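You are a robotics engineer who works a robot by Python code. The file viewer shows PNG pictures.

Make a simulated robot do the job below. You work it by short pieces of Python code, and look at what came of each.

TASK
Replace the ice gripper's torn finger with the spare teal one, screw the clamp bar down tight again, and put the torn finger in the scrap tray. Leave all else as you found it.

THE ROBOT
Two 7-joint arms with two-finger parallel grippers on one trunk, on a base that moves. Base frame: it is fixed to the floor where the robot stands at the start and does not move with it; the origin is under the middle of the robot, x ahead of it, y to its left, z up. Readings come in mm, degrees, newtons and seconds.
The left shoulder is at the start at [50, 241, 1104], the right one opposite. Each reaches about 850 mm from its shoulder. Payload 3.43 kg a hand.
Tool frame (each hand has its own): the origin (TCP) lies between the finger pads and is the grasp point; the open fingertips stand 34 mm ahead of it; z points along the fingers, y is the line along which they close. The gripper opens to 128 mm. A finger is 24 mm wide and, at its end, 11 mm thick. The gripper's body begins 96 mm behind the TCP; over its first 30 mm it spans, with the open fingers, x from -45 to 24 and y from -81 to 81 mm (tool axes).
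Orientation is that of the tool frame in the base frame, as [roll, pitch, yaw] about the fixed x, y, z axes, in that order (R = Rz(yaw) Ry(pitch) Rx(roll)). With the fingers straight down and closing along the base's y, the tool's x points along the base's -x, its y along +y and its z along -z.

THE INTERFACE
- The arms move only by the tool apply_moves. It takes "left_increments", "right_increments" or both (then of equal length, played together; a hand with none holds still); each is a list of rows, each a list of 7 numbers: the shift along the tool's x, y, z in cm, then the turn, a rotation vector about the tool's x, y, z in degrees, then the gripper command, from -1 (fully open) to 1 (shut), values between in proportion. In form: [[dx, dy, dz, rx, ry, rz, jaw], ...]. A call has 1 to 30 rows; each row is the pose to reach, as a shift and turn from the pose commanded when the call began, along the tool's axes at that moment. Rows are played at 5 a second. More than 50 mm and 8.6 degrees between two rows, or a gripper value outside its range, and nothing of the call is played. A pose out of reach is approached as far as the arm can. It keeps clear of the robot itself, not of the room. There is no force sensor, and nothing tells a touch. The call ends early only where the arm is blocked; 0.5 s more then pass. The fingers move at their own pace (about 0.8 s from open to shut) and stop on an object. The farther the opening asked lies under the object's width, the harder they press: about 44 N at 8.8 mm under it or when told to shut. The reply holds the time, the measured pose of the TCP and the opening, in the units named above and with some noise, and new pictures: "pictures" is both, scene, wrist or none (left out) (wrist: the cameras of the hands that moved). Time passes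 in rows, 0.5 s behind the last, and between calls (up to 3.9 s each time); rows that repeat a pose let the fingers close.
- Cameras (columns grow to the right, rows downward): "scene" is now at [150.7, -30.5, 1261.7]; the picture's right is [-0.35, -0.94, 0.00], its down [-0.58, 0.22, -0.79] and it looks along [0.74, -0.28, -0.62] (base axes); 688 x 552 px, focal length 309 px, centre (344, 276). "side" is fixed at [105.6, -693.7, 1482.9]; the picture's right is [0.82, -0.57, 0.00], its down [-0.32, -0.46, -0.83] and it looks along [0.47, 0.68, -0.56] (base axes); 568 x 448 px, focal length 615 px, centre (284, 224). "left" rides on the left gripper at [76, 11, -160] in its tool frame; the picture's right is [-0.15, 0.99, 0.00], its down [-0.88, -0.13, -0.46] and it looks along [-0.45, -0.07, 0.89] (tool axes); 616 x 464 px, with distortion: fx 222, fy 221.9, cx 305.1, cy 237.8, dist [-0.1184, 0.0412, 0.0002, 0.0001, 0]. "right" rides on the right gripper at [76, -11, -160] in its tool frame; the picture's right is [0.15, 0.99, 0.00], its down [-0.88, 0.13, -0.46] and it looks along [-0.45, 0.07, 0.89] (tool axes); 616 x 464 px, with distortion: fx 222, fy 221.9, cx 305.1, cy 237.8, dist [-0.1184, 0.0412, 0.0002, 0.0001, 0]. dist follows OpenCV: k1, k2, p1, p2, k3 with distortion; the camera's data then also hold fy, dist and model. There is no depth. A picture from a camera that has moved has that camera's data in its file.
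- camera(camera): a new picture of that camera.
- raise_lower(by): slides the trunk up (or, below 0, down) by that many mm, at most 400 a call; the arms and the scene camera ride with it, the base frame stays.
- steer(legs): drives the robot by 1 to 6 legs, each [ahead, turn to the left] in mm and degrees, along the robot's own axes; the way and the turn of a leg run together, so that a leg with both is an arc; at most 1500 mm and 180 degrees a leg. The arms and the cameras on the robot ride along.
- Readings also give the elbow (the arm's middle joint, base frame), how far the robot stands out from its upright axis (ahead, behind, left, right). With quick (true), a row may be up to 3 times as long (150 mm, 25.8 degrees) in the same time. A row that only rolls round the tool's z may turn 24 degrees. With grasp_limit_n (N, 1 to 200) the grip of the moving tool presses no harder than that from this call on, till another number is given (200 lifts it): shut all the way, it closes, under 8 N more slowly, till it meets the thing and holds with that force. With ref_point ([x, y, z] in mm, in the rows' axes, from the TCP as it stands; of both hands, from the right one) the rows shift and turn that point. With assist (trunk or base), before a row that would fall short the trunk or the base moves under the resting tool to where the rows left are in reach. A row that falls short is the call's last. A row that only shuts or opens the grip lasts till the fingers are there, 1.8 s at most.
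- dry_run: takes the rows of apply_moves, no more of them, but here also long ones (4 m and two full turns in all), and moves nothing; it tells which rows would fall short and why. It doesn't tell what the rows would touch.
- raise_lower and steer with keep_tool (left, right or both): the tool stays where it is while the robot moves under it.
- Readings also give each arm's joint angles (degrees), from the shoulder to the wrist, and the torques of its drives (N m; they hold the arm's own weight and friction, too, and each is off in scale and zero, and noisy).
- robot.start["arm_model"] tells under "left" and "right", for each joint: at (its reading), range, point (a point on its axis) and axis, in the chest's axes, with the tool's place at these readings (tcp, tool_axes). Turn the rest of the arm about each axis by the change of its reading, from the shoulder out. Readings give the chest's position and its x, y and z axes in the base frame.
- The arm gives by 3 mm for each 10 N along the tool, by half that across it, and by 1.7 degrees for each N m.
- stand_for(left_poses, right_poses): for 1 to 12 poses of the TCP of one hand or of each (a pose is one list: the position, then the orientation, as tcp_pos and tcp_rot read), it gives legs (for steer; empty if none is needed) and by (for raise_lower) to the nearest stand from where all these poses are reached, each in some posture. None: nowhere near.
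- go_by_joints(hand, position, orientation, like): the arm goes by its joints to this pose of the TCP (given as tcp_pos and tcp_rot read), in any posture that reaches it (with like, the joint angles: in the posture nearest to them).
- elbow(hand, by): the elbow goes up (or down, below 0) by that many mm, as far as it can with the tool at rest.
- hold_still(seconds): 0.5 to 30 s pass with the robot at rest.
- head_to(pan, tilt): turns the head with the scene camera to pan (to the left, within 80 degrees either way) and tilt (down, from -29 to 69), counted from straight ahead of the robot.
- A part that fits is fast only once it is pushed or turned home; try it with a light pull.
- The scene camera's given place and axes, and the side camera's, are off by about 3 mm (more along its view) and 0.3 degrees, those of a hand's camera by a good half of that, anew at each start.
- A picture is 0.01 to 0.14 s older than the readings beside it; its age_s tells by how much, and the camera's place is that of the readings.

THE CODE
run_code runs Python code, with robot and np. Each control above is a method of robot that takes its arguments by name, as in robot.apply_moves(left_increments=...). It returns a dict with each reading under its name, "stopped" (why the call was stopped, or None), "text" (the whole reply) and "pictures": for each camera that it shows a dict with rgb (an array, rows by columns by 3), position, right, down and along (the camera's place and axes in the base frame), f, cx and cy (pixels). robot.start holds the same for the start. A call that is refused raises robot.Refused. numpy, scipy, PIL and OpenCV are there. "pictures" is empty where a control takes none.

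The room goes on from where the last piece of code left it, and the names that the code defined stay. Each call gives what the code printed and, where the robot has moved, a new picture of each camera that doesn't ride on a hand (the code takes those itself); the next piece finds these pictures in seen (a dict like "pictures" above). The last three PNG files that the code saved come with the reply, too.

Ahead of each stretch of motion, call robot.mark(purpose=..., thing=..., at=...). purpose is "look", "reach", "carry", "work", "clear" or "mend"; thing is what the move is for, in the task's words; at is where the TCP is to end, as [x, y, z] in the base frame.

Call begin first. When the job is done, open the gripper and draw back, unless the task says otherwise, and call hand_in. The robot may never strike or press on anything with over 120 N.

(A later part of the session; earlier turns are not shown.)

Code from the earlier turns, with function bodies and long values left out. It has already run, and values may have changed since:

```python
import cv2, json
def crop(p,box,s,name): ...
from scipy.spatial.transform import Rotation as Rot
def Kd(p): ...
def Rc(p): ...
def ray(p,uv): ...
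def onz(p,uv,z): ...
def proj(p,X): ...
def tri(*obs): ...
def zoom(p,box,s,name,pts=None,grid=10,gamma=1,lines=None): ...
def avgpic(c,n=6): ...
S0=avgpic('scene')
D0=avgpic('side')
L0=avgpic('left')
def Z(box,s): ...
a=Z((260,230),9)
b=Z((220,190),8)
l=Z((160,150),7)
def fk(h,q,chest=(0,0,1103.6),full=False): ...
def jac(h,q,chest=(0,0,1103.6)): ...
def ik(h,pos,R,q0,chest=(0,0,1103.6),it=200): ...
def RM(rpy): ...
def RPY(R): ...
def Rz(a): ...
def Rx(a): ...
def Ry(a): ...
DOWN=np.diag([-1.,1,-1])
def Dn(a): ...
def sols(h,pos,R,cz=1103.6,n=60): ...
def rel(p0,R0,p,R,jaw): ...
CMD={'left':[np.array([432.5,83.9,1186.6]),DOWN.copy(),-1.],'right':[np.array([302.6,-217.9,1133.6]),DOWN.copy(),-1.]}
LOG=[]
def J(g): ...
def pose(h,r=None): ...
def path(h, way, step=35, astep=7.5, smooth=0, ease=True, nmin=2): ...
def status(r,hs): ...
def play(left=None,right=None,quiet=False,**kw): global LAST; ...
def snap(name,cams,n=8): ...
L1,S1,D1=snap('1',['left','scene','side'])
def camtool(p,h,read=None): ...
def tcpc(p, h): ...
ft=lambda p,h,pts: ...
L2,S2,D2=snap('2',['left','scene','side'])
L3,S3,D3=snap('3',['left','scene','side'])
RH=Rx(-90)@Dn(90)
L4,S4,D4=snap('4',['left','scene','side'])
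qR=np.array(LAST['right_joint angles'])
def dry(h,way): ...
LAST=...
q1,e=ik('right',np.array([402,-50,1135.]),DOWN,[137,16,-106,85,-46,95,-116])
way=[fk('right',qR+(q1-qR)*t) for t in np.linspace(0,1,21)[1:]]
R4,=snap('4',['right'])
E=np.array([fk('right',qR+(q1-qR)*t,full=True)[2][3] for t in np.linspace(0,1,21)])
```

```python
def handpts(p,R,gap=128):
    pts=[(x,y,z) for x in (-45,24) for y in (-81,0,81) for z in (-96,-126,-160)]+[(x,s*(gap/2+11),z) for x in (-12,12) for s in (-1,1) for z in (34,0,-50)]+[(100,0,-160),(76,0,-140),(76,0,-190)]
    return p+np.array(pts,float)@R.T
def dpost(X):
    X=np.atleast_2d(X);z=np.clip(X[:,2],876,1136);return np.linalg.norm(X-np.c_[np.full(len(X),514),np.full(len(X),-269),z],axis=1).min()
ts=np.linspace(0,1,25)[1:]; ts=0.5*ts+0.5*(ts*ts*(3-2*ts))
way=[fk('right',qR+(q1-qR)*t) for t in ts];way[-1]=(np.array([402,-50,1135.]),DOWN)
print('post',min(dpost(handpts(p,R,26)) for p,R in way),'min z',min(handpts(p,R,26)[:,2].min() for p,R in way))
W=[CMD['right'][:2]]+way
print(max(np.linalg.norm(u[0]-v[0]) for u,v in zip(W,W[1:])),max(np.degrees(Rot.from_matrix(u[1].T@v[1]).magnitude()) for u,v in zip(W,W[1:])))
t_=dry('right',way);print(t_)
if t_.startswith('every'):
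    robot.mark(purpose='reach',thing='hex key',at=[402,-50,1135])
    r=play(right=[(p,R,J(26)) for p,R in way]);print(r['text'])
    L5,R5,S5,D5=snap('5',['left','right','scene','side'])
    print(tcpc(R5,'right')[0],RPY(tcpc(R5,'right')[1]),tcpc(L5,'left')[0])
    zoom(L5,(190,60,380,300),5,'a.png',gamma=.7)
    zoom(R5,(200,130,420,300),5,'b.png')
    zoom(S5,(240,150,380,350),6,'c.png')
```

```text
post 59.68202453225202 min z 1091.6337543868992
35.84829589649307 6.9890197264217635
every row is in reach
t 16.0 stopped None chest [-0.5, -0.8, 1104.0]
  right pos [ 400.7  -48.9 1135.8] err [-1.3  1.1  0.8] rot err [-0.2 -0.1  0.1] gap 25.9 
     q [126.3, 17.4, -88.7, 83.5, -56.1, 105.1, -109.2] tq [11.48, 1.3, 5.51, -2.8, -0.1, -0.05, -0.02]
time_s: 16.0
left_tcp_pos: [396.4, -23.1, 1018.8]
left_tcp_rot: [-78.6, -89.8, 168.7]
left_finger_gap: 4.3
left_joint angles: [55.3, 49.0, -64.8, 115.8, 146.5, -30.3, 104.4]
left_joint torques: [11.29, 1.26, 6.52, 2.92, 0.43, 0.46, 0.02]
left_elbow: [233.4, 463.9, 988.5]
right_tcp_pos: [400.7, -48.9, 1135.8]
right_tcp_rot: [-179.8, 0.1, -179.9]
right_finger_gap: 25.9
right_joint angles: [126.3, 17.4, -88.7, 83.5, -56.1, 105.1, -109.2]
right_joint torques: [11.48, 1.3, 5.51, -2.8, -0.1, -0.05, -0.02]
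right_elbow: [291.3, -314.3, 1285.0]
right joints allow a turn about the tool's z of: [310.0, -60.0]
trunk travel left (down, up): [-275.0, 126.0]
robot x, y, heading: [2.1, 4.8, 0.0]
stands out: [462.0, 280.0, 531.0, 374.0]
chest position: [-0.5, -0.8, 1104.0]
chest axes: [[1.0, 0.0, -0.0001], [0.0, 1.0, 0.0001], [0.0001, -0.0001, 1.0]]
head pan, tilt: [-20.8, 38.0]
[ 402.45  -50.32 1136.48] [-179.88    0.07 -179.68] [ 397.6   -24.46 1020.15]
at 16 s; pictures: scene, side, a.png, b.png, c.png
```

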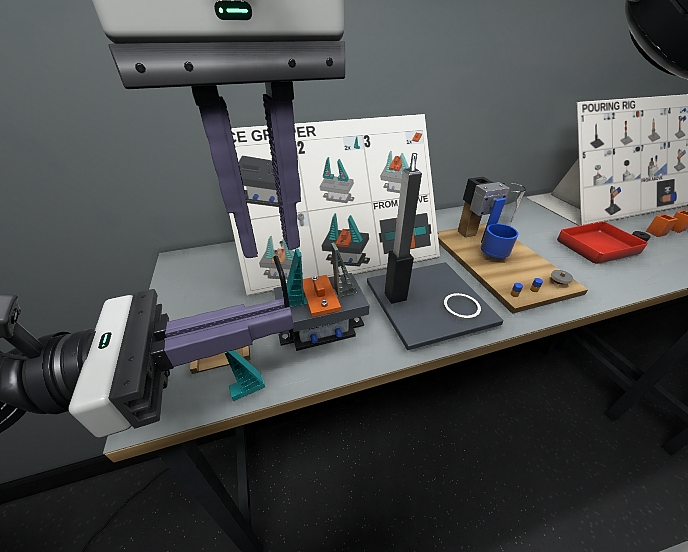

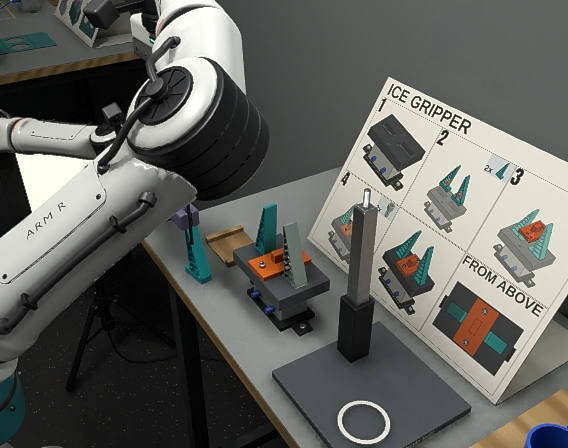

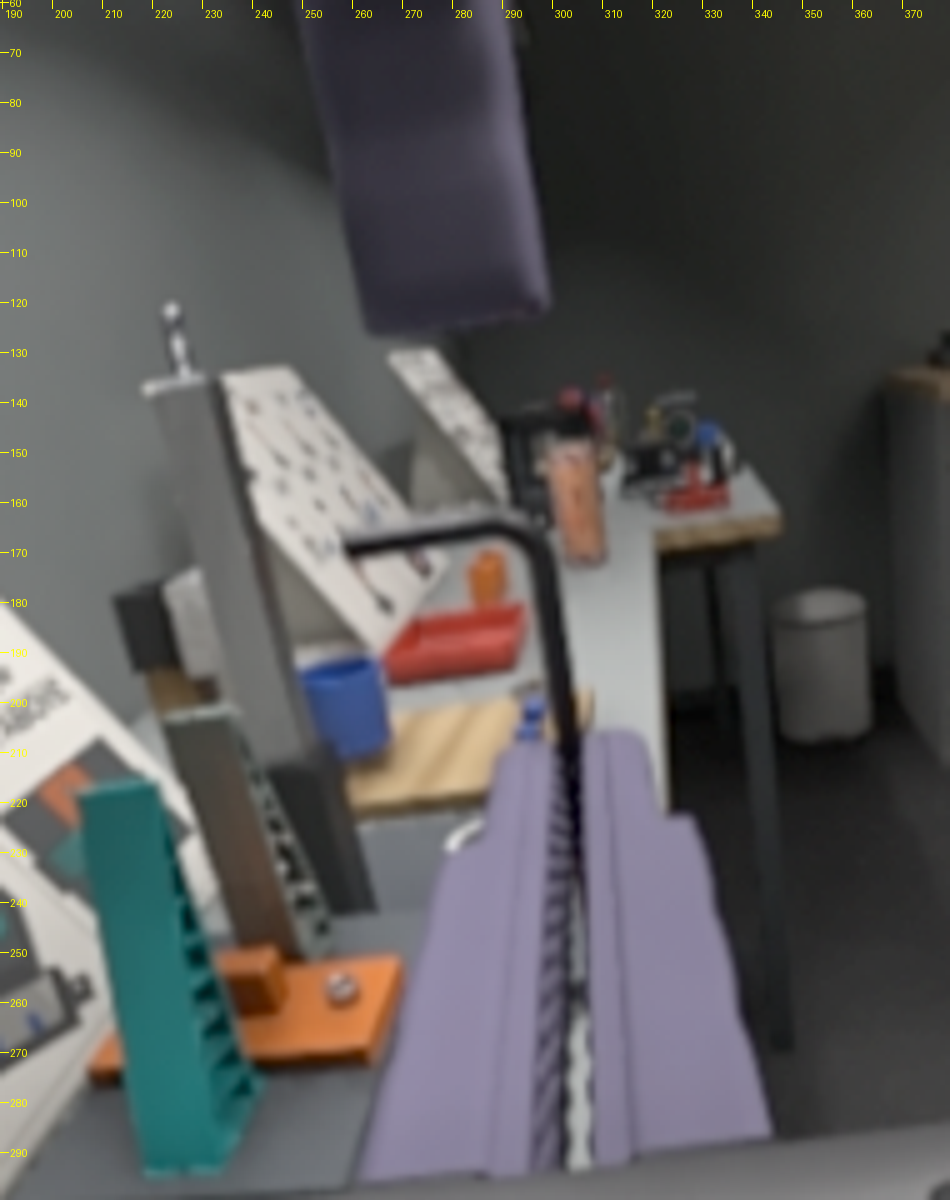

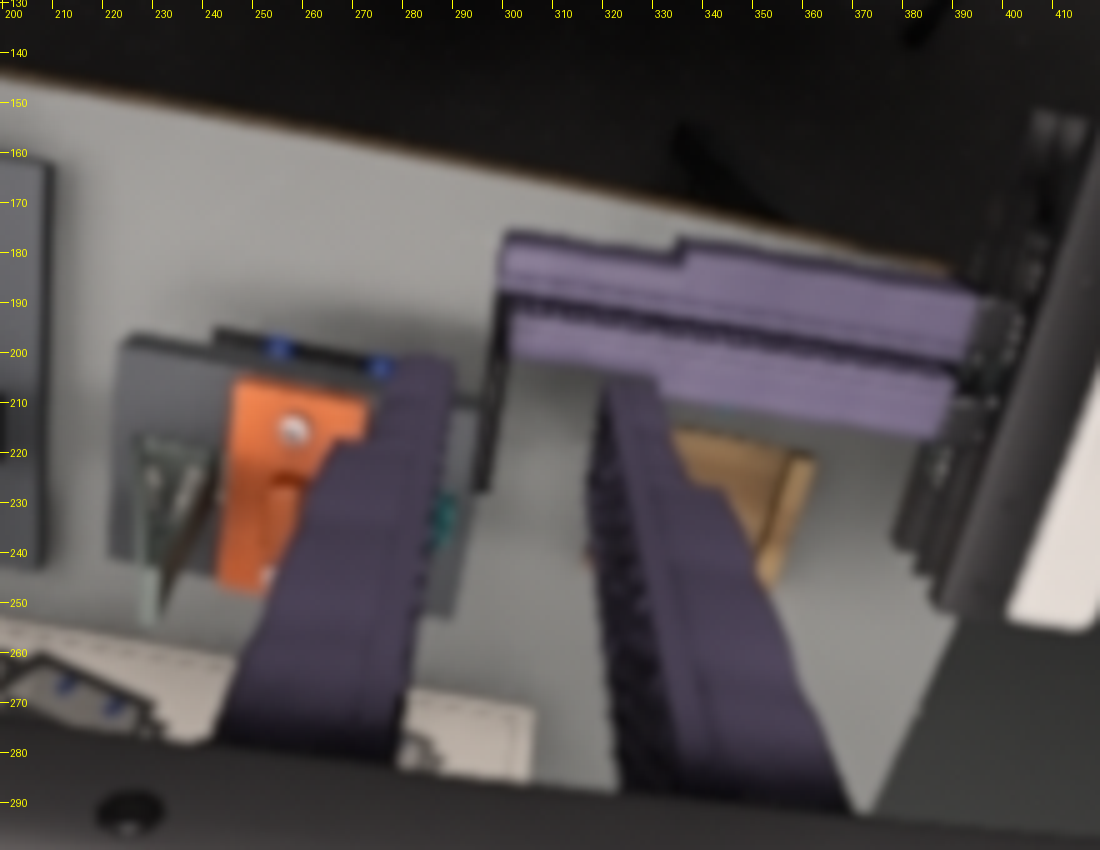

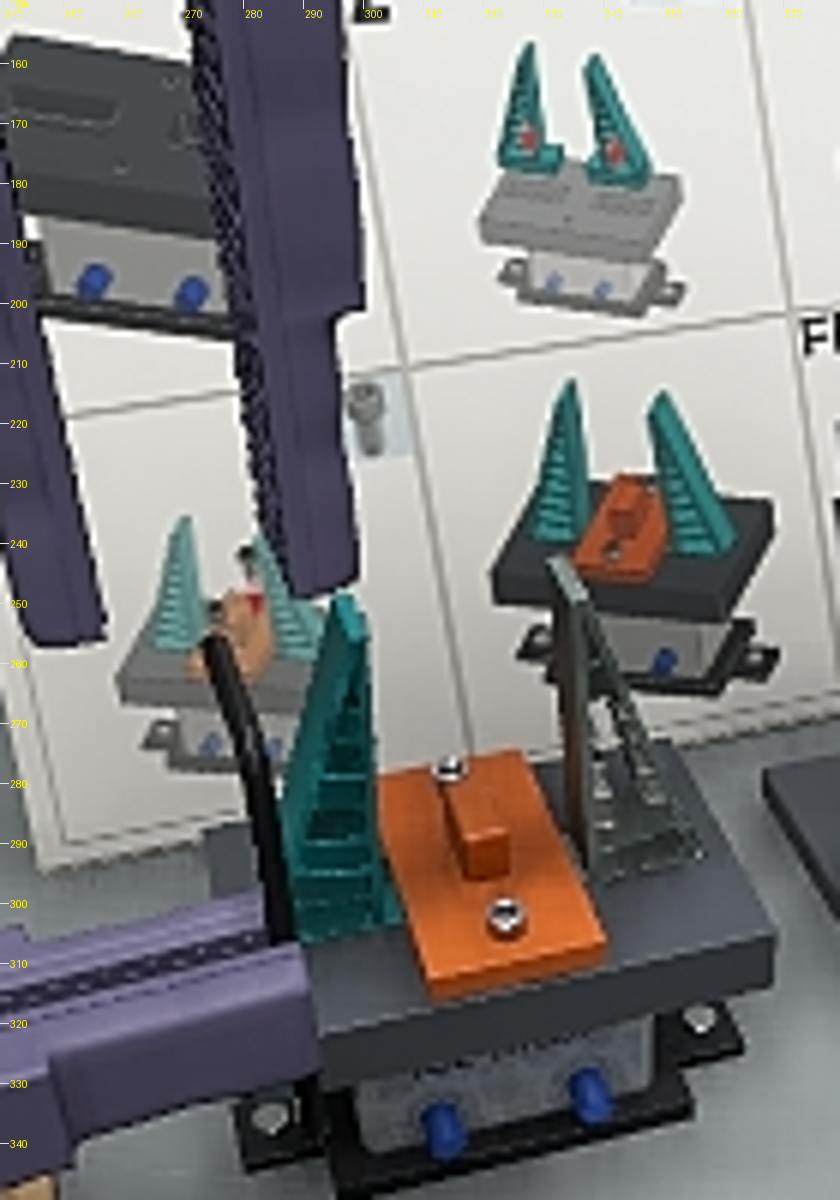

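```python
def shift(p,q,box):
    g=lambda x:cv2.cvtColor(x['rgb'],cv2.COLOR_RGB2GRAY).astype(np.float32)
    A=g(p)[box[1]:box[3],box[0]:box[2]];B=g(q)
    M=np.array([[1,0,box[0]],[0,1,box[1]]],np.float32)
    cc,M=cv2.findTransformECC(A,B,M,cv2.MOTION_TRANSLATION,(3,100,1e-6),None,1)
    return M[:,2]-box[:2],round(cc,3)
print('L4-L5 near',shift(L4,L5,(205,235,265,285)),'far',shift(L4,L5,(400,130,480,200)), 'pred',proj(L5,[472,-120,955])-proj(L4,[472,-120,955]))
print('L2-L3',shift(L2,L3,(350,120,420,190)))
for v in (S1,S2,S3,S4,S5): print('S',v['position'],v['along']*100,shift(S0,v,(305,280,370,340)),proj(v,[472,-120,955])-proj(S0,[472,-120,955]))
l5=Z((190,60),5);r5=Z((200,130),5);s5=Z((240,150),6)
print('tip',tri((L5,l5(345,544)),(R5,r5(482,491))),tri((L5,l5(345,544)),(S5,s5(212,640))))
pl_,Rl_=CMD['left'][:2]
KL=np.array([[53,0,27.2],[51,-31,27.2],[12,0,27.2],[-40.3,0,27.2]])
X=pl_+KL@Rl_.T;print(X)
zoom(R5,(270,160,340,240),12,'a.png',pts=proj(R5,X),gamma=.7)
zoom(D5,(160,190,220,270),12,'b.png',pts=proj(D5,X),gamma=.7)
zoom(L5,(240,140,330,230),10,'c.png',pts=proj(L5,X),gamma=.7)
```

```text
L4-L5 near (array([-0.44, -0.4 ]), 0.958) far (array([-1.44, -0.13]), 0.903) pred [[0.9  0.39]]
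L2-L3 (array([ 0.03, -0.14]), 0.999)
S [ 150.7  -30.5 1261. ] [ 73.7  -27.93 -61.55] (array([-0.09, -0.35]), 0.963) [[-0.03 -0.33]]
S [ 150.7  -30.6 1261.9] [ 73.7  -27.92 -61.55] (array([0.03, 0.09]), 0.985) [[-0.06  0.14]]
S [ 150.7  -30.5 1261.9] [ 73.7  -27.92 -61.55] (array([0.04, 0.08]), 0.985) [[0.01 0.1 ]]
S [ 150.7  -30.5 1263.3] [ 73.7  -27.92 -61.55] (array([-0.07,  0.68]), 0.962) [[0.05 0.81]]
S [ 150.8  -30.7 1262.7] [ 73.7  -27.92 -61.55] (array([-0.12,  0.44]), 0.91) [[-0.07  0.58]]
tip (array([ 430.2 ,  -56.32, 1070.2 ]), [0.09, 0.09]) (array([ 432.4 ,  -58.58, 1072.48]), [3.16, 3.16])
[[ 395.   -50.2 1073. ]
 [ 426.   -50.2 1071. ]
 [ 395.   -50.2 1032. ]
 [ 395.   -50.2  979.7]]
at 16 s; pictures: a.png, b.png, c.png
```

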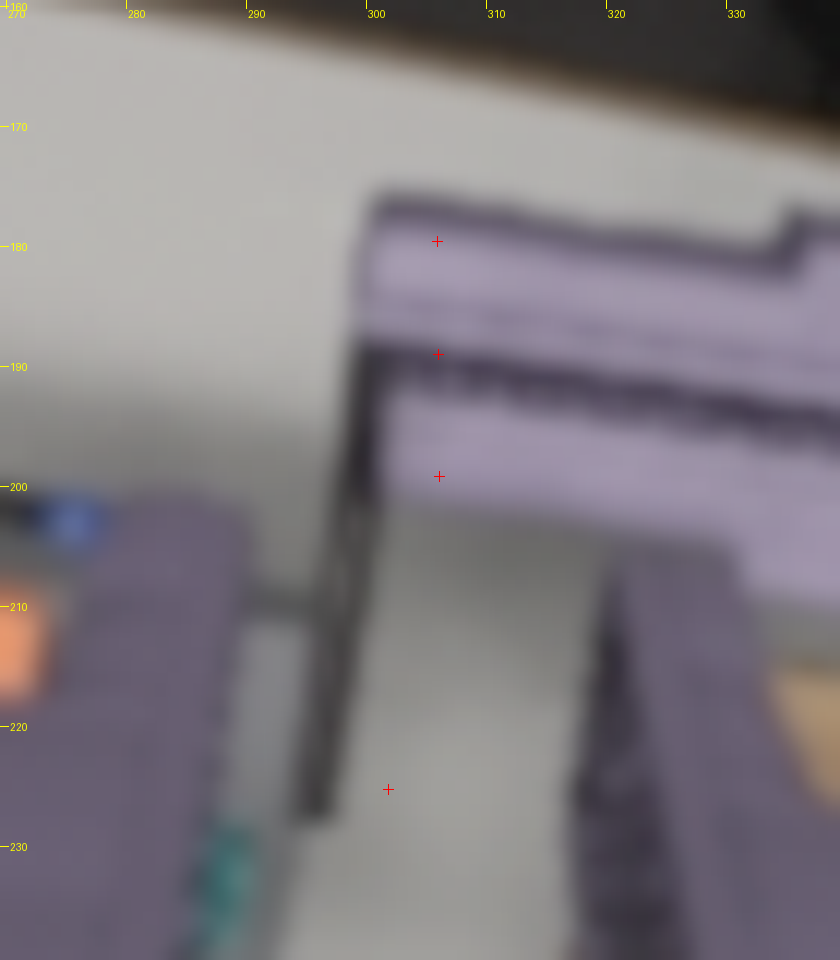

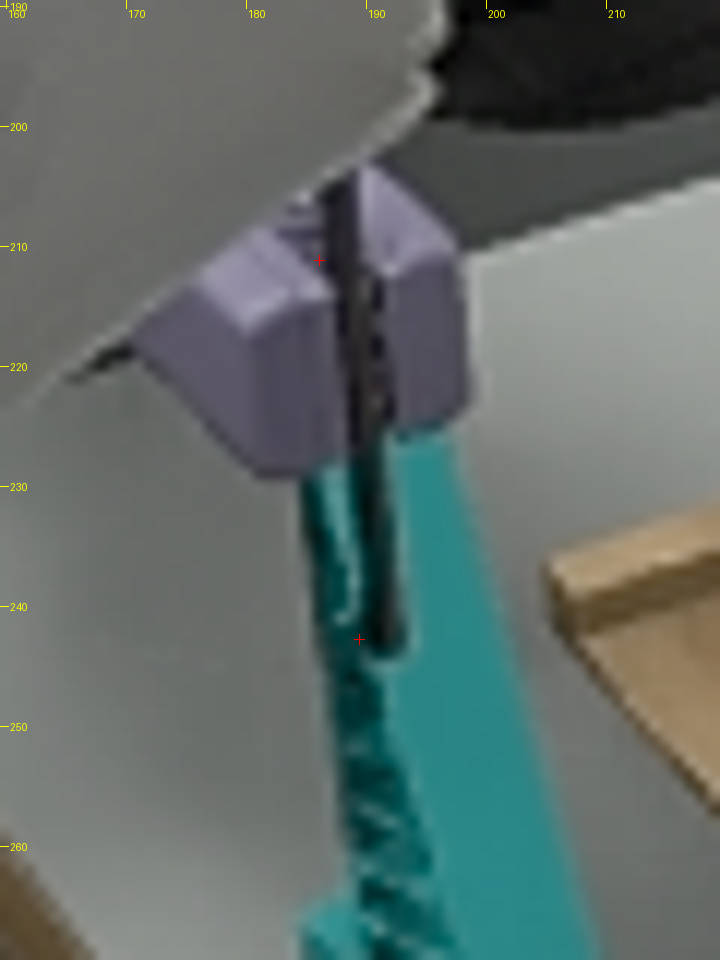

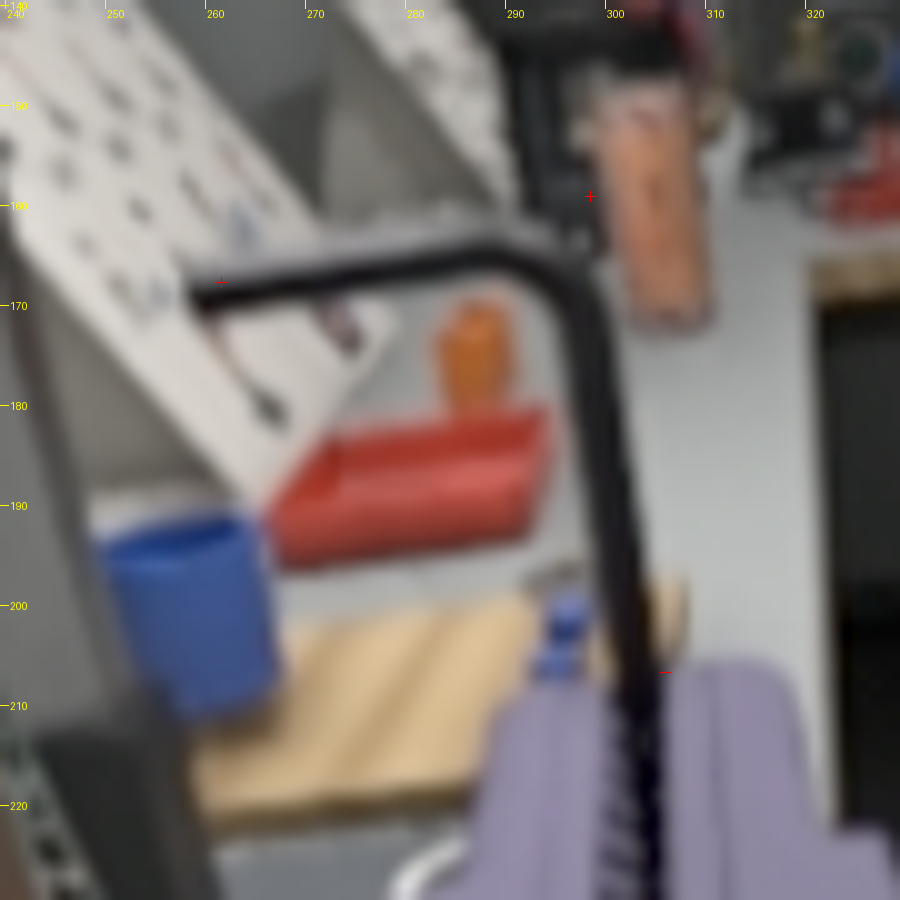

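```python
def ony(p,uv,y):
    o,v=ray(p,uv); return o+v*(y-o[1])/v[1]
def onx(p,uv,x):
    o,v=ray(p,uv); return o+v*(x-o[0])/v[0]
print('right fingertip',ony(L5,l5(366,335),-29),ony(L5,l5(548,312),-29),'key',ony(L5,l5(552,620),-56.3),ony(L5,l5(450,536),-56.3))
robot.mark(purpose='reach',thing='hex key',at=[404,-55.5,1072])
r=play(right=path('right',[([404,-55.5,1115],DOWN,J(20)),([404,-55.5,1072],DOWN,J(18))],step=18,smooth=.5))
L6,R6,S6=snap('6',['left','right','scene'])
print(tcpc(R6,'right')[0],RPY(tcpc(R6,'right')[1]),tcpc(L6,'left')[0])
zoom(L6,(230,100,350,240),8,'a.png',gamma=.7)
zoom(R6,(260,160,360,270),9,'b.png',gamma=.7)
zoom(S6,(240,220,340,340),9,'c.png',gamma=.7)
```

```text
right fingertip [ 414.56  -29.   1101.01] [ 389.62  -29.   1099.92] key [ 397.41  -56.3  1051.77] [ 412.17  -56.3  1068.61]
t 18.2 stopped None chest [0.4, 0.9, 1103.9]
  right pos [ 402.9  -55.7 1072.4] err [-1.1 -0.2  0.4] rot err [-0.1  0.  -0.2] gap 17.9 
     q [121.5, 21.1, -91.9, 92.8, -60.0, 97.9, -106.6] tq [11.93, 0.71, 5.62, -2.72, 0.0, 0.05, 0.0]
[ 403.35  -56.1  1072.16] [-179.92   -0.09  179.95] [ 397.59  -24.37 1020.26]
at 18 s; pictures: scene, side, a.png, b.png, c.png
```

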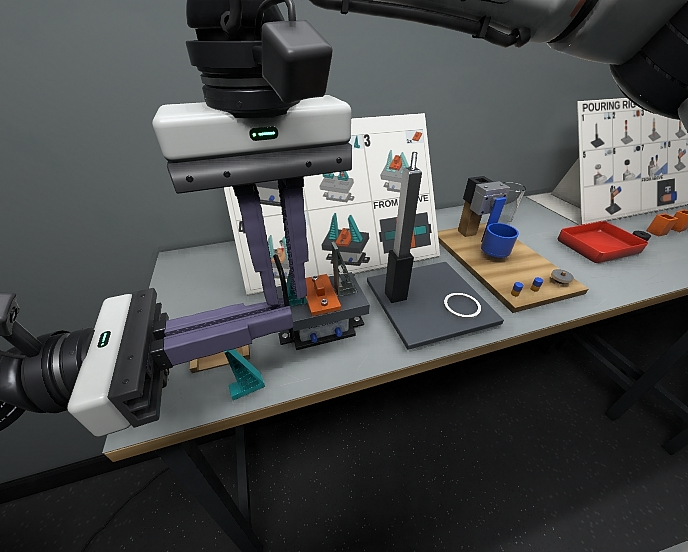

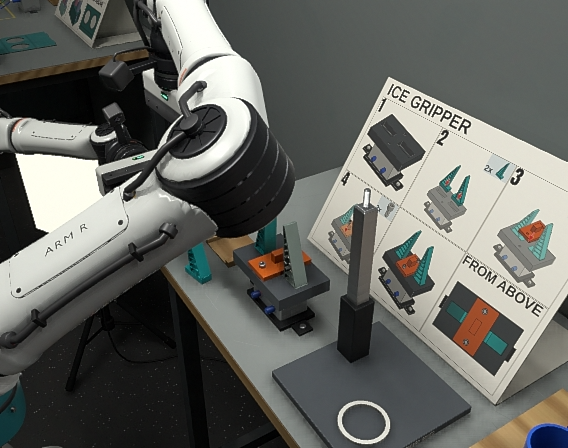

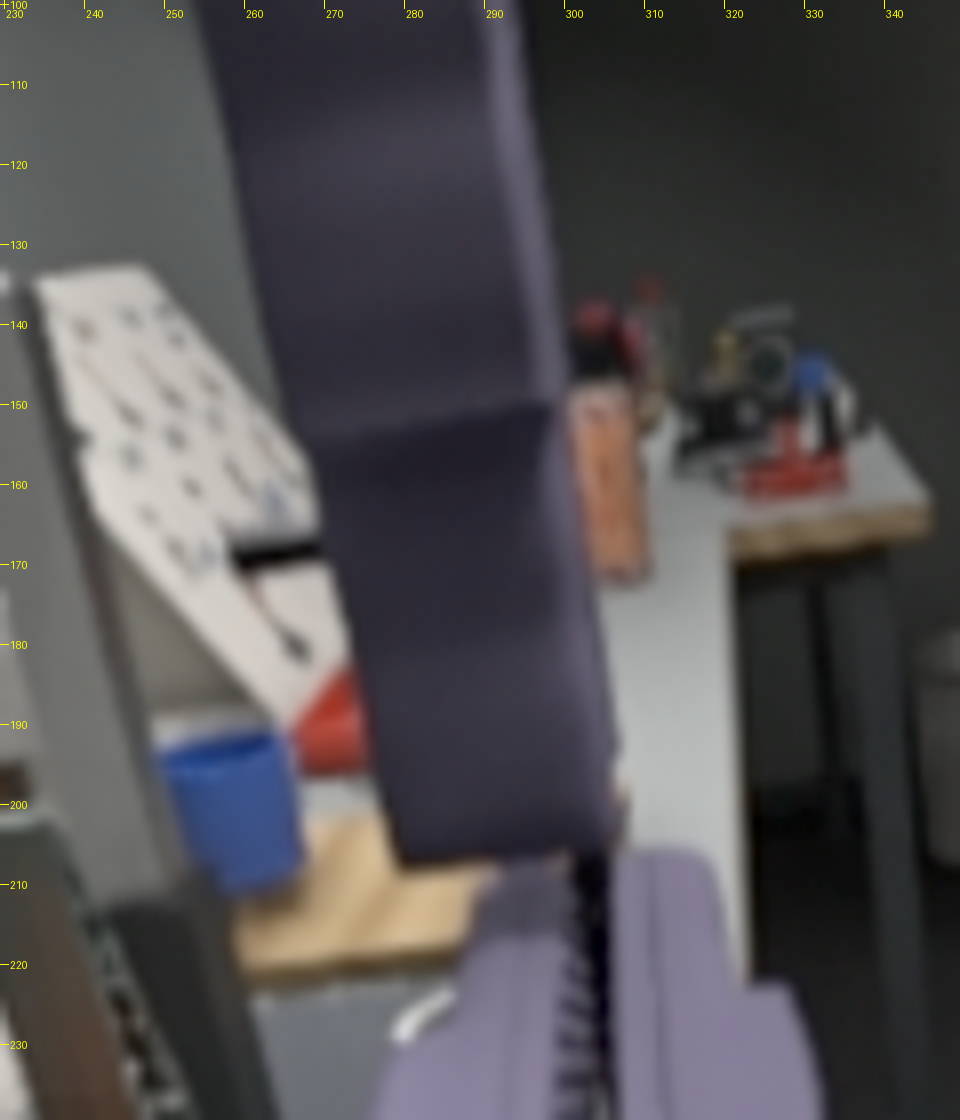

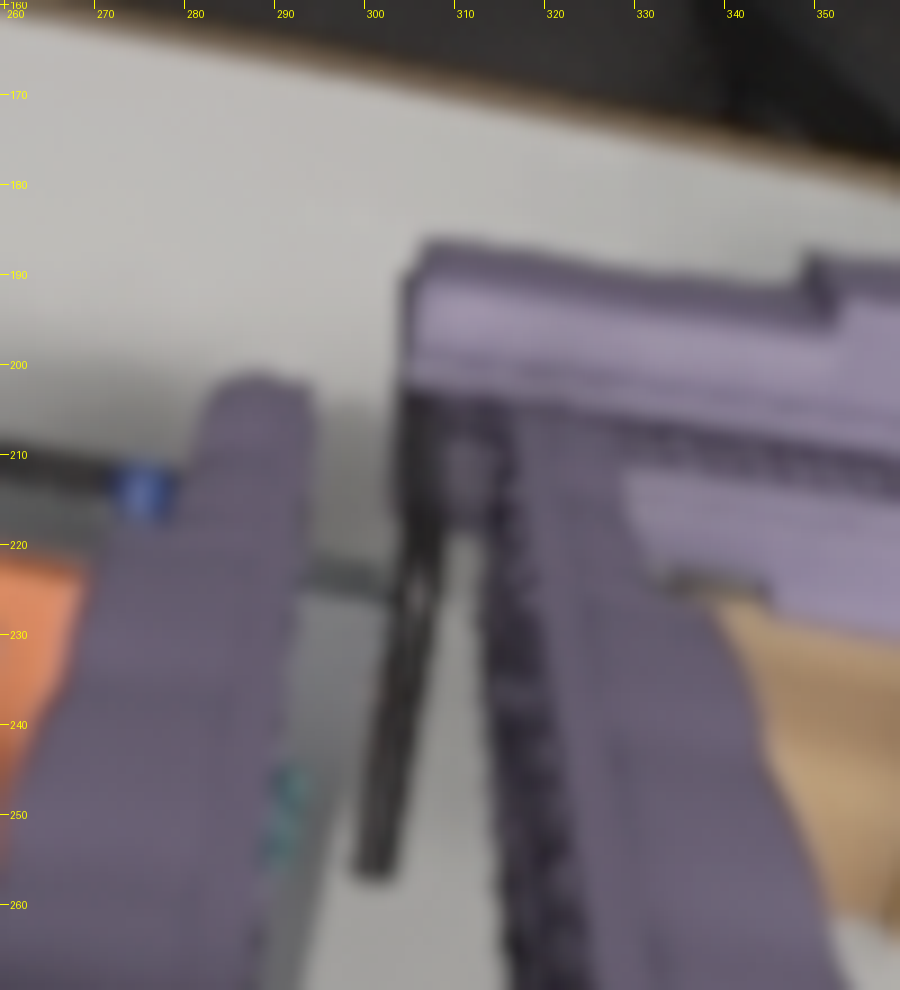

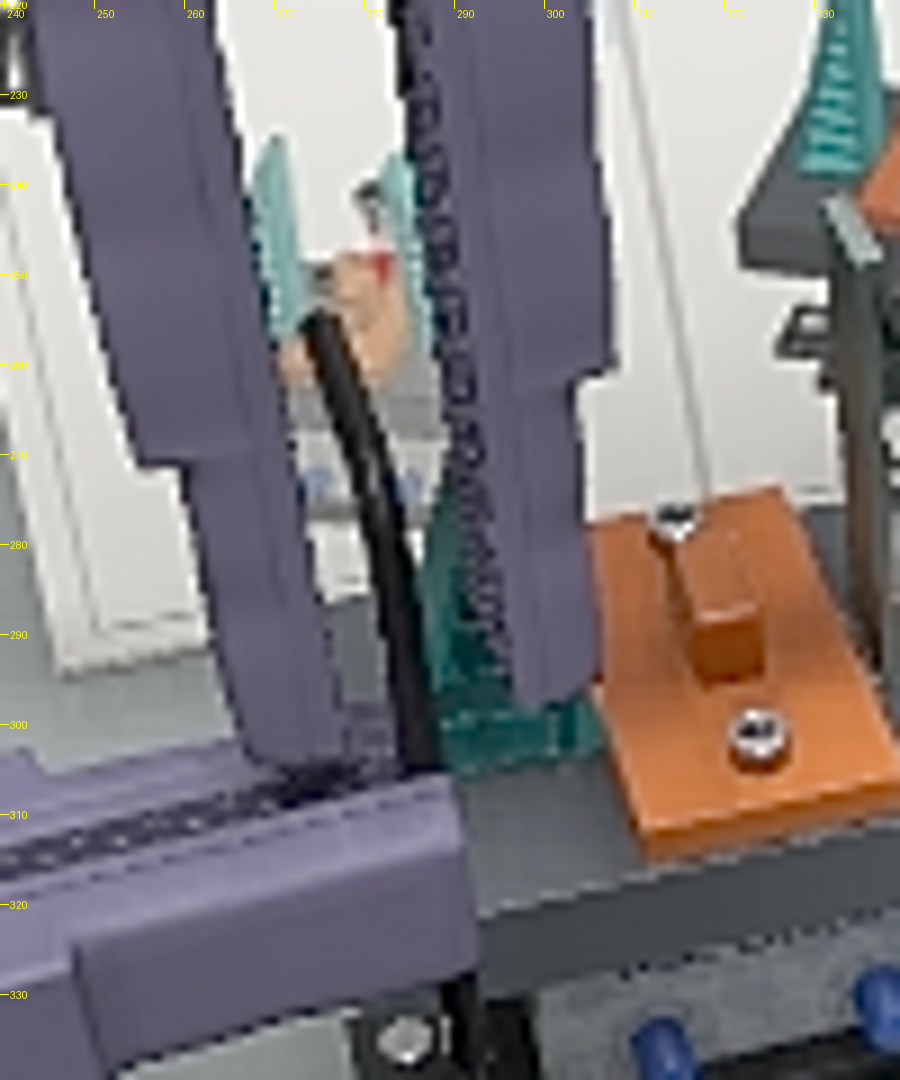

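```python
robot.mark(purpose='reach',thing='hex key',at=[404,-55.5,1072])
r=play(right=[(CMD['right'][0],CMD['right'][1],1.)])
HO={'left':[np.array(x) for x in CMD['left']],'right':[np.array(x) for x in CMD['right']]}
print(r['left_finger_gap'],r['left_tcp_pos'])
L7,R7,S7=snap('7',['left','right','scene'])
print('screw',tri((L5,l5(341,985)),(R5,r5(294,428))),tri((L4,l5(343,987)),(R5,r5(294,428))),tri((L5,l5(341,985)),(S0,a(579,643))),tri((R5,r5(294,428)),(D0,b(339,589))),tri((R5,r5(294,428)),(L0,l(325,437))))
zoom(L7,(230,100,350,280),6,'a.png',gamma=.7)
zoom(R7,(220,160,360,290),7,'b.png',gamma=.7)
```

```text
t 18.8 stopped None chest [0.4, 0.8, 1103.9]
  right pos [ 402.9  -55.2 1072.5] err [-1.1  0.3  0.5] rot err [-0.   0.  -0.2] gap 4.2 
     q [121.5, 21.1, -91.8, 92.8, -60.0, 97.8, -106.5] tq [11.78, 0.24, 5.64, -2.92, -0.07, 0.26, 0.03]
4.3 [397.6, -24.3, 1020.9]
screw (array([ 473.4 , -119.51,  947.78]), [0.4, 0.4]) (array([ 472.95, -119.78,  946.42]), [0.54, 0.54]) (array([ 476.03, -121.87,  948.69]), [2.51, 2.51]) (array([ 470.19, -118.45,  953.99]), [0.15, 0.15]) (array([ 477.66, -121.34,  938.98]), [0.96, 0.96])
at 19 s; pictures: scene, side, a.png, b.png
```

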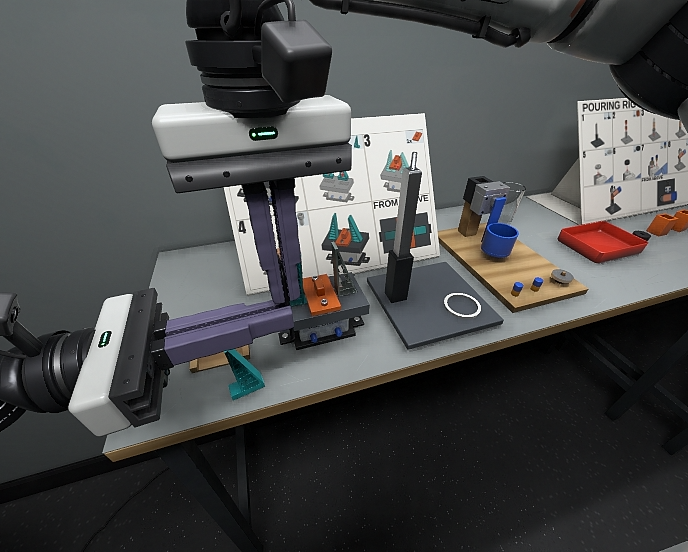

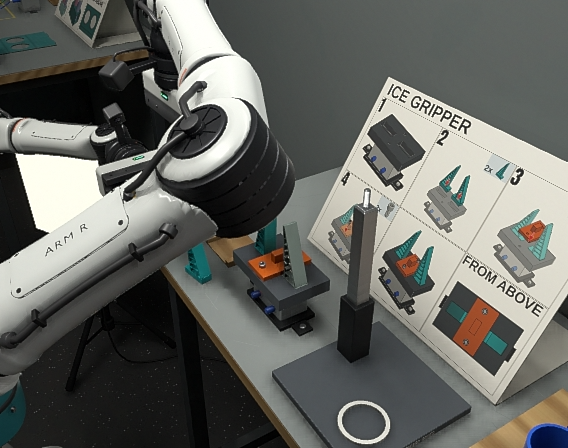

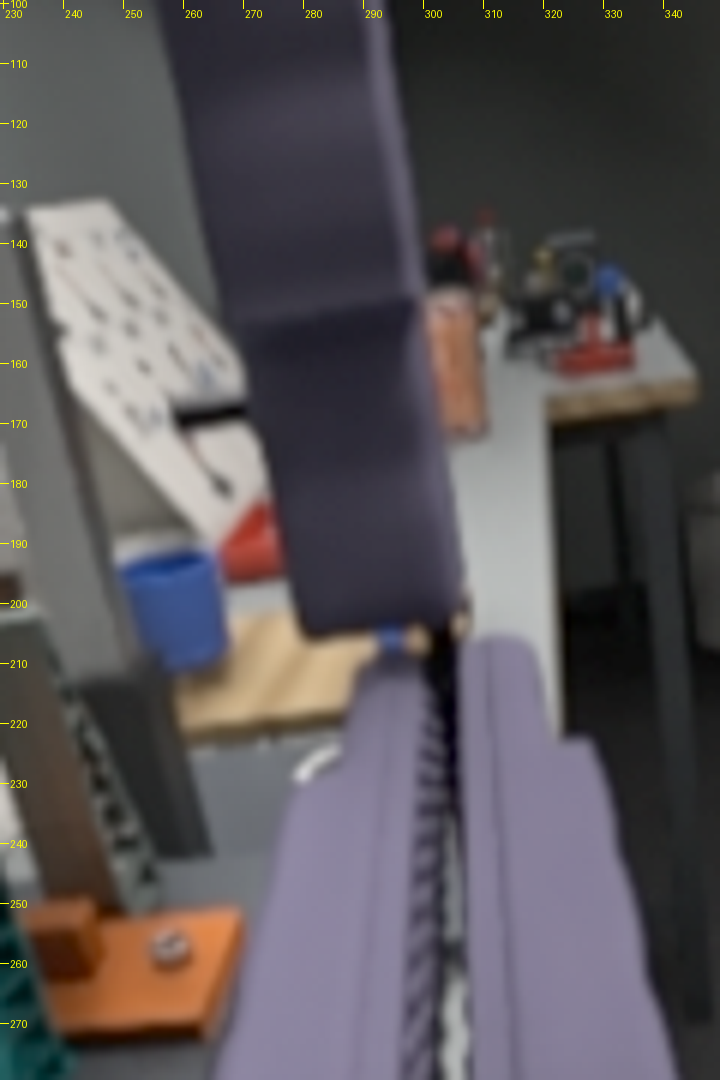

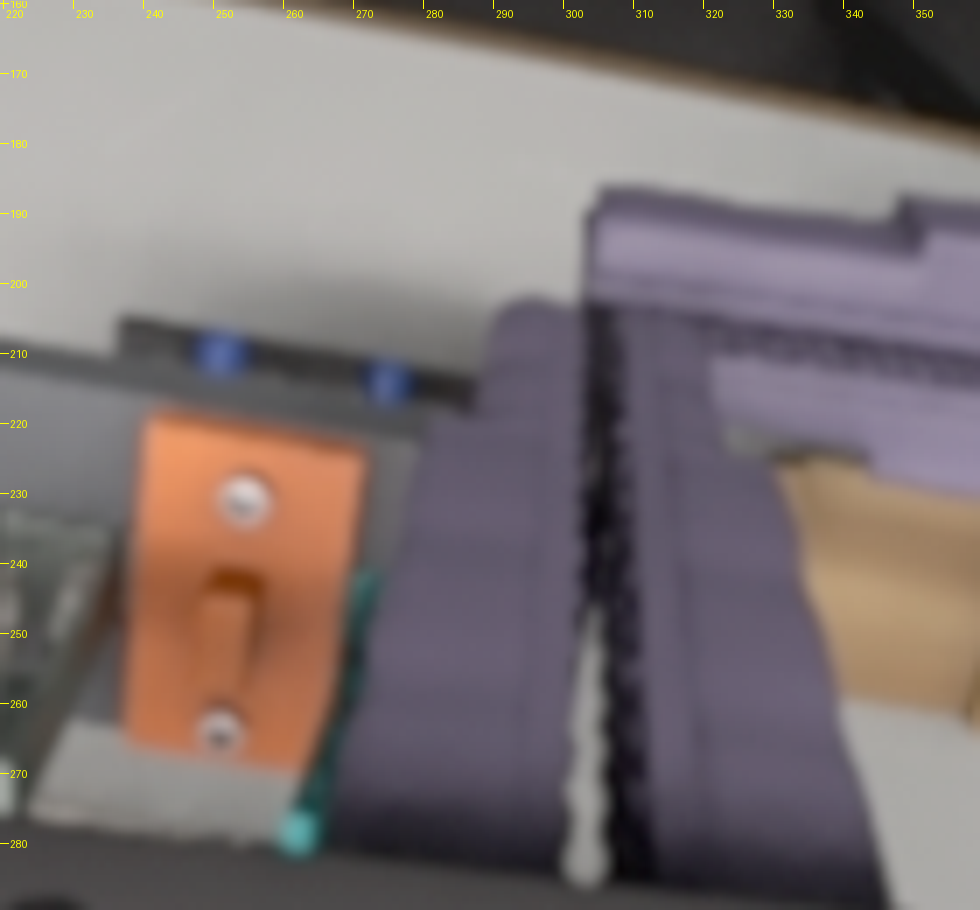

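```python
robot.mark(purpose='clear',thing='hex key',at=[395,-5,1020])
pL,RL,_=CMD['left']
r=play(left=[(pL,RL,J(24)),(pL+[0,8,0],RL,J(30)),(pL+[0,18,0],RL,J(36))])
KT=np.array([6.,0,93.])
def kp(tip,yaw,j=1.,R=None):
    R=Dn(yaw) if R is None else R; return (np.array(tip,float)-R@KT,R,j)
robot.mark(purpose='carry',thing='hex key',at=[479,-119.5,1056])
pr=path('right',[kp([473,-119.5,963],0)],step=22)
pl=path('left',[([450,-8,1012],RH,J(60)),([492,-35,1003],RH,J(90))],step=20,smooth=1)
r=play(right=pr,left=pl)
L8,R8,S8,D8=snap('8',['left','right','scene','side'])
zoom(L8,(230,130,390,300),6,'a.png',gamma=.7)
zoom(R8,(260,140,350,240),10,'b.png',gamma=.8)
zoom(S8,(280,230,370,330),10,'c.png',gamma=.8)
```

```text
t 20.3 stopped None chest [0.4, 0.8, 1104.2]
  left pos [ 396.1   -4.6 1020. ] err [1.1 0.4 0. ] rot err [-0.08 -0.18  0.1 ] gap 36.2 
     q [51.3, 51.1, -59.6, 116.4, 145.3, -33.7, 105.6] tq [10.09, 1.7, 6.73, 2.49, 0.62, 0.29, -0.05]
t 22.2 stopped None chest [0.4, 1.0, 1103.5]
  left pos [ 492.1  -34.5 1003.5] err [0.1 0.5 0.5] rot err [-0.14  0.14  0.2 ] gap 89.9 
     q [54.6, 34.6, -57.2, 91.7, 141.0, -44.6, 104.8] tq [13.2, 1.13, 6.9, 3.73, 0.6, 0.51, 0.0]
  right pos [ 477.3 -119.1 1057.4] err [-1.7  0.4  1.4] rot err [-0.1  0.1 -0.2] gap 4.2 
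     q [116.9, 25.9, -94.4, 82.7, -66.9, 100.4, -122.0] tq [14.37, 0.26, 5.92, -1.94, -0.1, -0.03, 0.05]
at 22 s; pictures: scene, side, a.png, b.png, c.png
```

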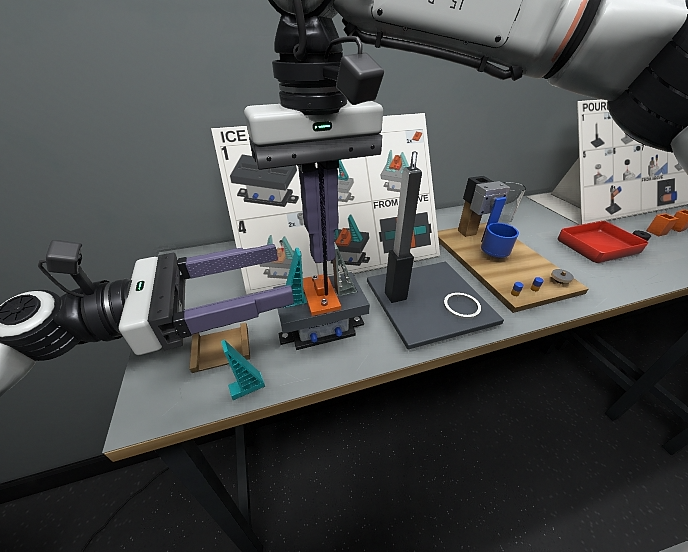

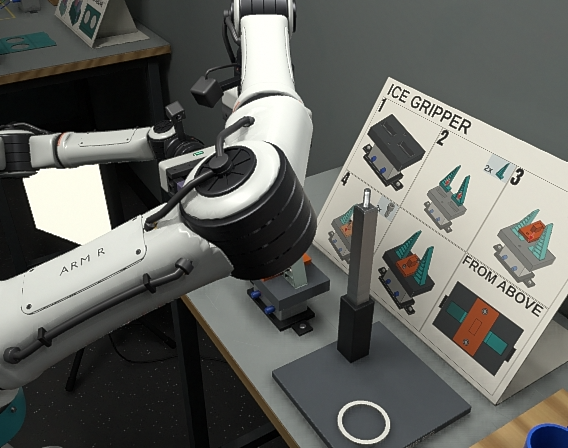

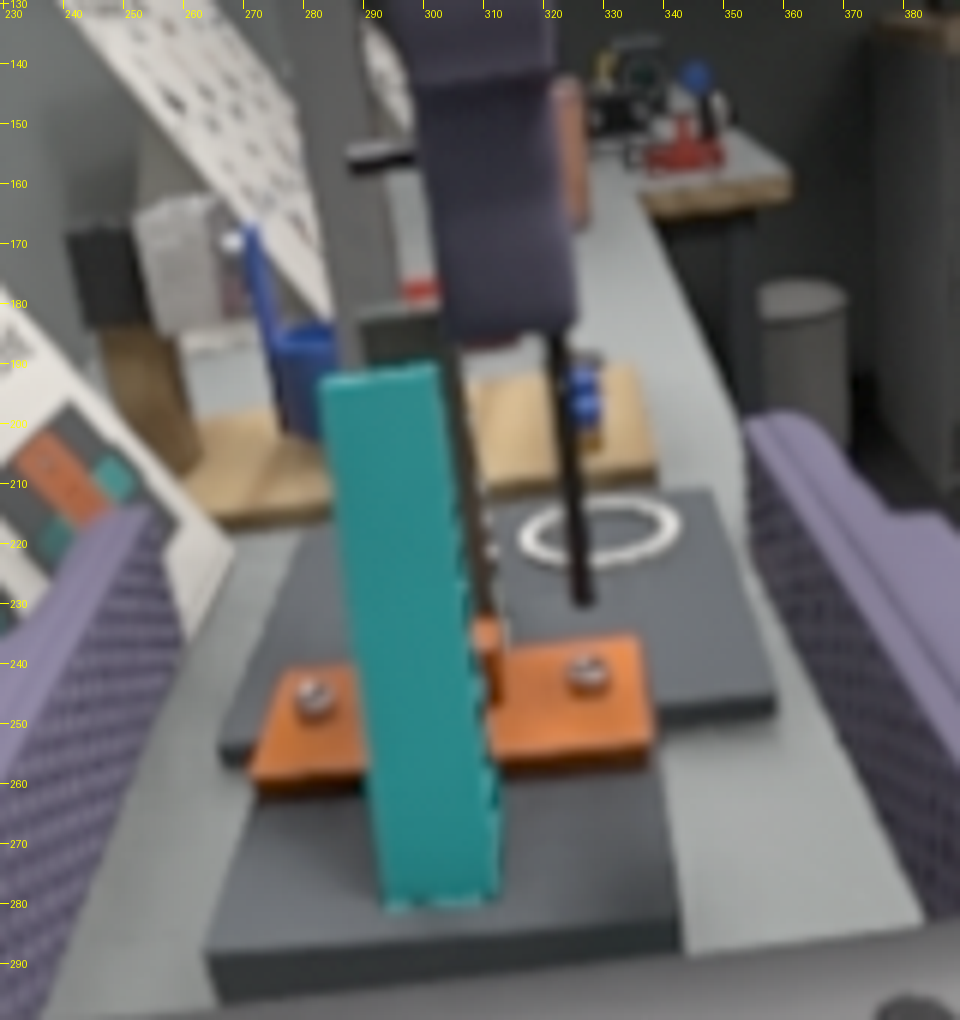

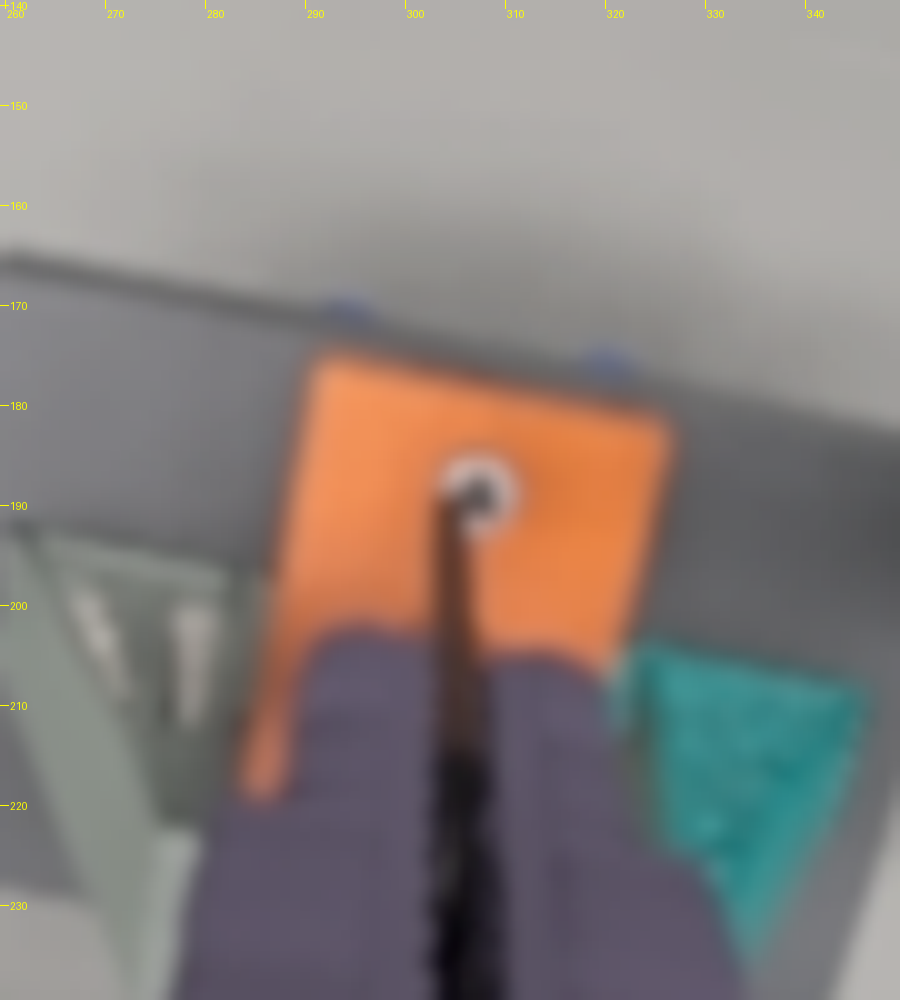

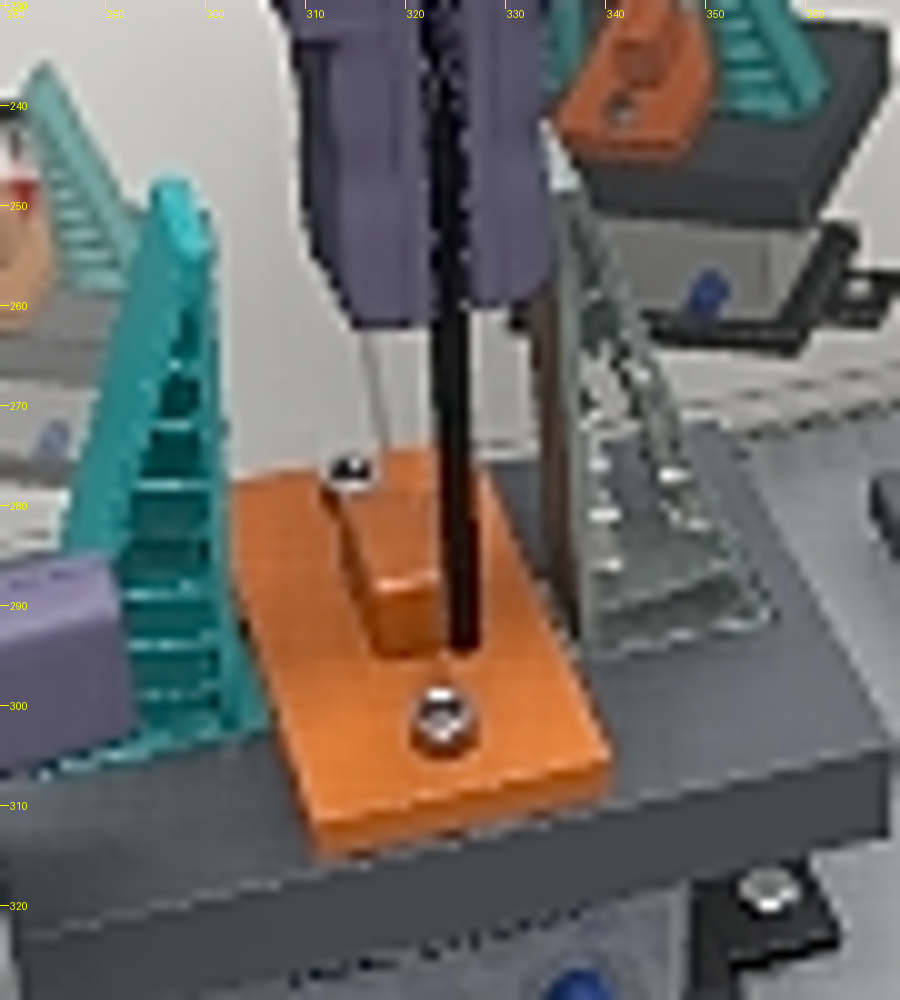

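```python
from scipy.ndimage import map_coordinates, gaussian_filter
from scipy.optimize import least_squares
from scipy.special import erf
def avgpic(c,n=8):
    ps=[robot.camera(camera=c)['pictures'][c] for i in range(n)]
    p=dict(ps[-1]); p['fl']=np.mean([q['rgb'] for q in ps],0); p['rgb']=p['fl'].round().astype(np.uint8)
    return p
def FL(p): return p.get('fl',p['rgb'].astype(float))
def band(row,u0,w0,half=5,sig=.7):
    # centre of a dark band in one picture row, each side with its own background
    c=int(round(u0));us=np.arange(c-half,c+half+1);y=row[us]
    def res(t):
        c_,w=t
        sl=.5*(1-erf((us-(c_-w/2))/(sig*1.414)));sr=.5*(1+erf((us-(c_+w/2))/(sig*1.414)))
        A=np.c_[sl,sr,1-sl-sr]
        co=np.linalg.lstsq(A,y,rcond=None)[0]
        return np.r_[(A@co-y).ravel(),(w-w0)*8]
    s=least_squares(res,[u0,w0]);return s.x[0],s.x[1],np.sqrt(np.mean(s.fun**2))
def keyline(p,A,B,w0,sig,half=4,show=False):
    # A,B: rough pixel ends of the stretch to use
    I=FL(p);rows=[]
    for v in range(int(np.ceil(min(A[1],B[1]))),int(max(A[1],B[1]))+1):
        u0=A[0]+(B[0]-A[0])*(v-A[1])/(B[1]-A[1]);rows.append((v,u0))
    g=I.sum(2)
    sc=[sum(map_coordinates(g,[[v for v,u in rows],[u+d+k for v,u in rows]],order=1).sum() for k in (-.7,0,.7)) for d in np.arange(-5,5.1,.25)]
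    d=np.arange(-5,5.1,.25)[int(np.argmin(sc))]
    M=np.array([(v,)+band(I[v],u+d,w0,half,sig) for v,u in rows])
    wt=1/(M[:,3]+2)
    for it in range(4):
        co=np.polyfit(M[:,0],M[:,1],1,w=wt);rr=M[:,1]-np.polyval(co,M[:,0]);wt=1/(M[:,3]+2)/(1+(rr/.15)**2)**.5
    if show: print('  width',np.median(M[:,2]).round(2),'rms',np.median(abs(rr)).round(3),'fit',np.median(M[:,3]).round(1))
    v0,v1=M[0,0],M[-1,0]
    return np.array([[np.polyval(co,v0),v0],[np.polyval(co,v1),v1]])
def plane(p,ln):
    o,a_=ray(p,ln[0]);o,b_=ray(p,ln[1]);n=np.cross(a_,b_);n/=np.linalg.norm(n)
    if n@p['right']<0:n=-n
    return o,n
def headpx(p,uv,rad,mask=None):
    I=FL(p);ch=(I[...,0]-I[...,2])/(I.sum(2)+30)
    u,v=uv
    for it in range(5):
        vv,uu=np.mgrid[int(v-rad-3):int(v+rad+4),int(u-rad-3):int(u+rad+4)];d=np.hypot(uu-u,vv-v);C=ch[vv,uu]
        bg=np.median(C[(d>rad+.5)&(d<rad+2.5)]);al=np.clip((1-C/bg-.12)/.7,0,1)*np.clip(rad+1-d,0,1)
        u,v=(al*uu).sum()/al.sum(),(al*vv).sum()/al.sum()
    return np.array([u,v]),2*np.sqrt(al.sum()/np.pi)
L8,R8,S8=snap('8',['left','right','scene'],16)
hs=headpx(S8,(323.5,301),4.5);hl=headpx(L8,(327.5,241.5),4.5);hf=headpx(L8,(281.5,245.5),4);print(hs,hl,hf)
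ks=keyline(S8,(323.9,262),(325.5,293),3.2,.5,show=True);kl=keyline(L8,(322,188),(326.3,228),3.6,.9,show=True);kr=keyline(R8,(304.3,193),(305,201),3.8,1.,show=True)
print(ks,kl,kr)
print('head',tri((S8,hs[0]),(L8,hl[0])),'R7',headpx(R7,(254.5,231),5),headpx(R7,(251,264),4))
(o1,n1),(o2,n2)=plane(S8,ks),plane(L8,kl);d=np.cross(n1,n2);d/=d[2];print('dir',np.degrees(d[:2]))
zoom(S8,(305,270,345,315),20,'a.png',pts=[hs[0]],lines=[ks.tolist()],grid=5)
zoom(L8,(305,210,345,255),20,'b.png',pts=[hl[0]],lines=[kl.tolist()],grid=5)
```

```text
(array([323.98, 300.92]), np.float64(5.592252783270672)) (array([327.17, 239.12]), np.float64(6.468433949493827)) (array([281.87, 244.99]), np.float64(4.9570001586684365))
  width 3.65 rms 0.047 fit 10.7
  width 4.11 rms 0.066 fit 1.7
  width 4.11 rms 0.025 fit 1.3
[[324.23 262.  ]
 [326.03 293.  ]] [[322.34 188.  ]
 [326.61 228.  ]] [[304.52 193.  ]
 [304.88 201.  ]]
head (array([ 473.56, -121.02,  951.23]), [1.96, 1.96]) R7 (array([254.56, 231.12]), np.float64(7.218180393726351)) (array([250.87, 265.4 ]), np.float64(6.782377625886282))
dir [-0.35  0.58]
at 22 s; pictures: a.png, b.png
```

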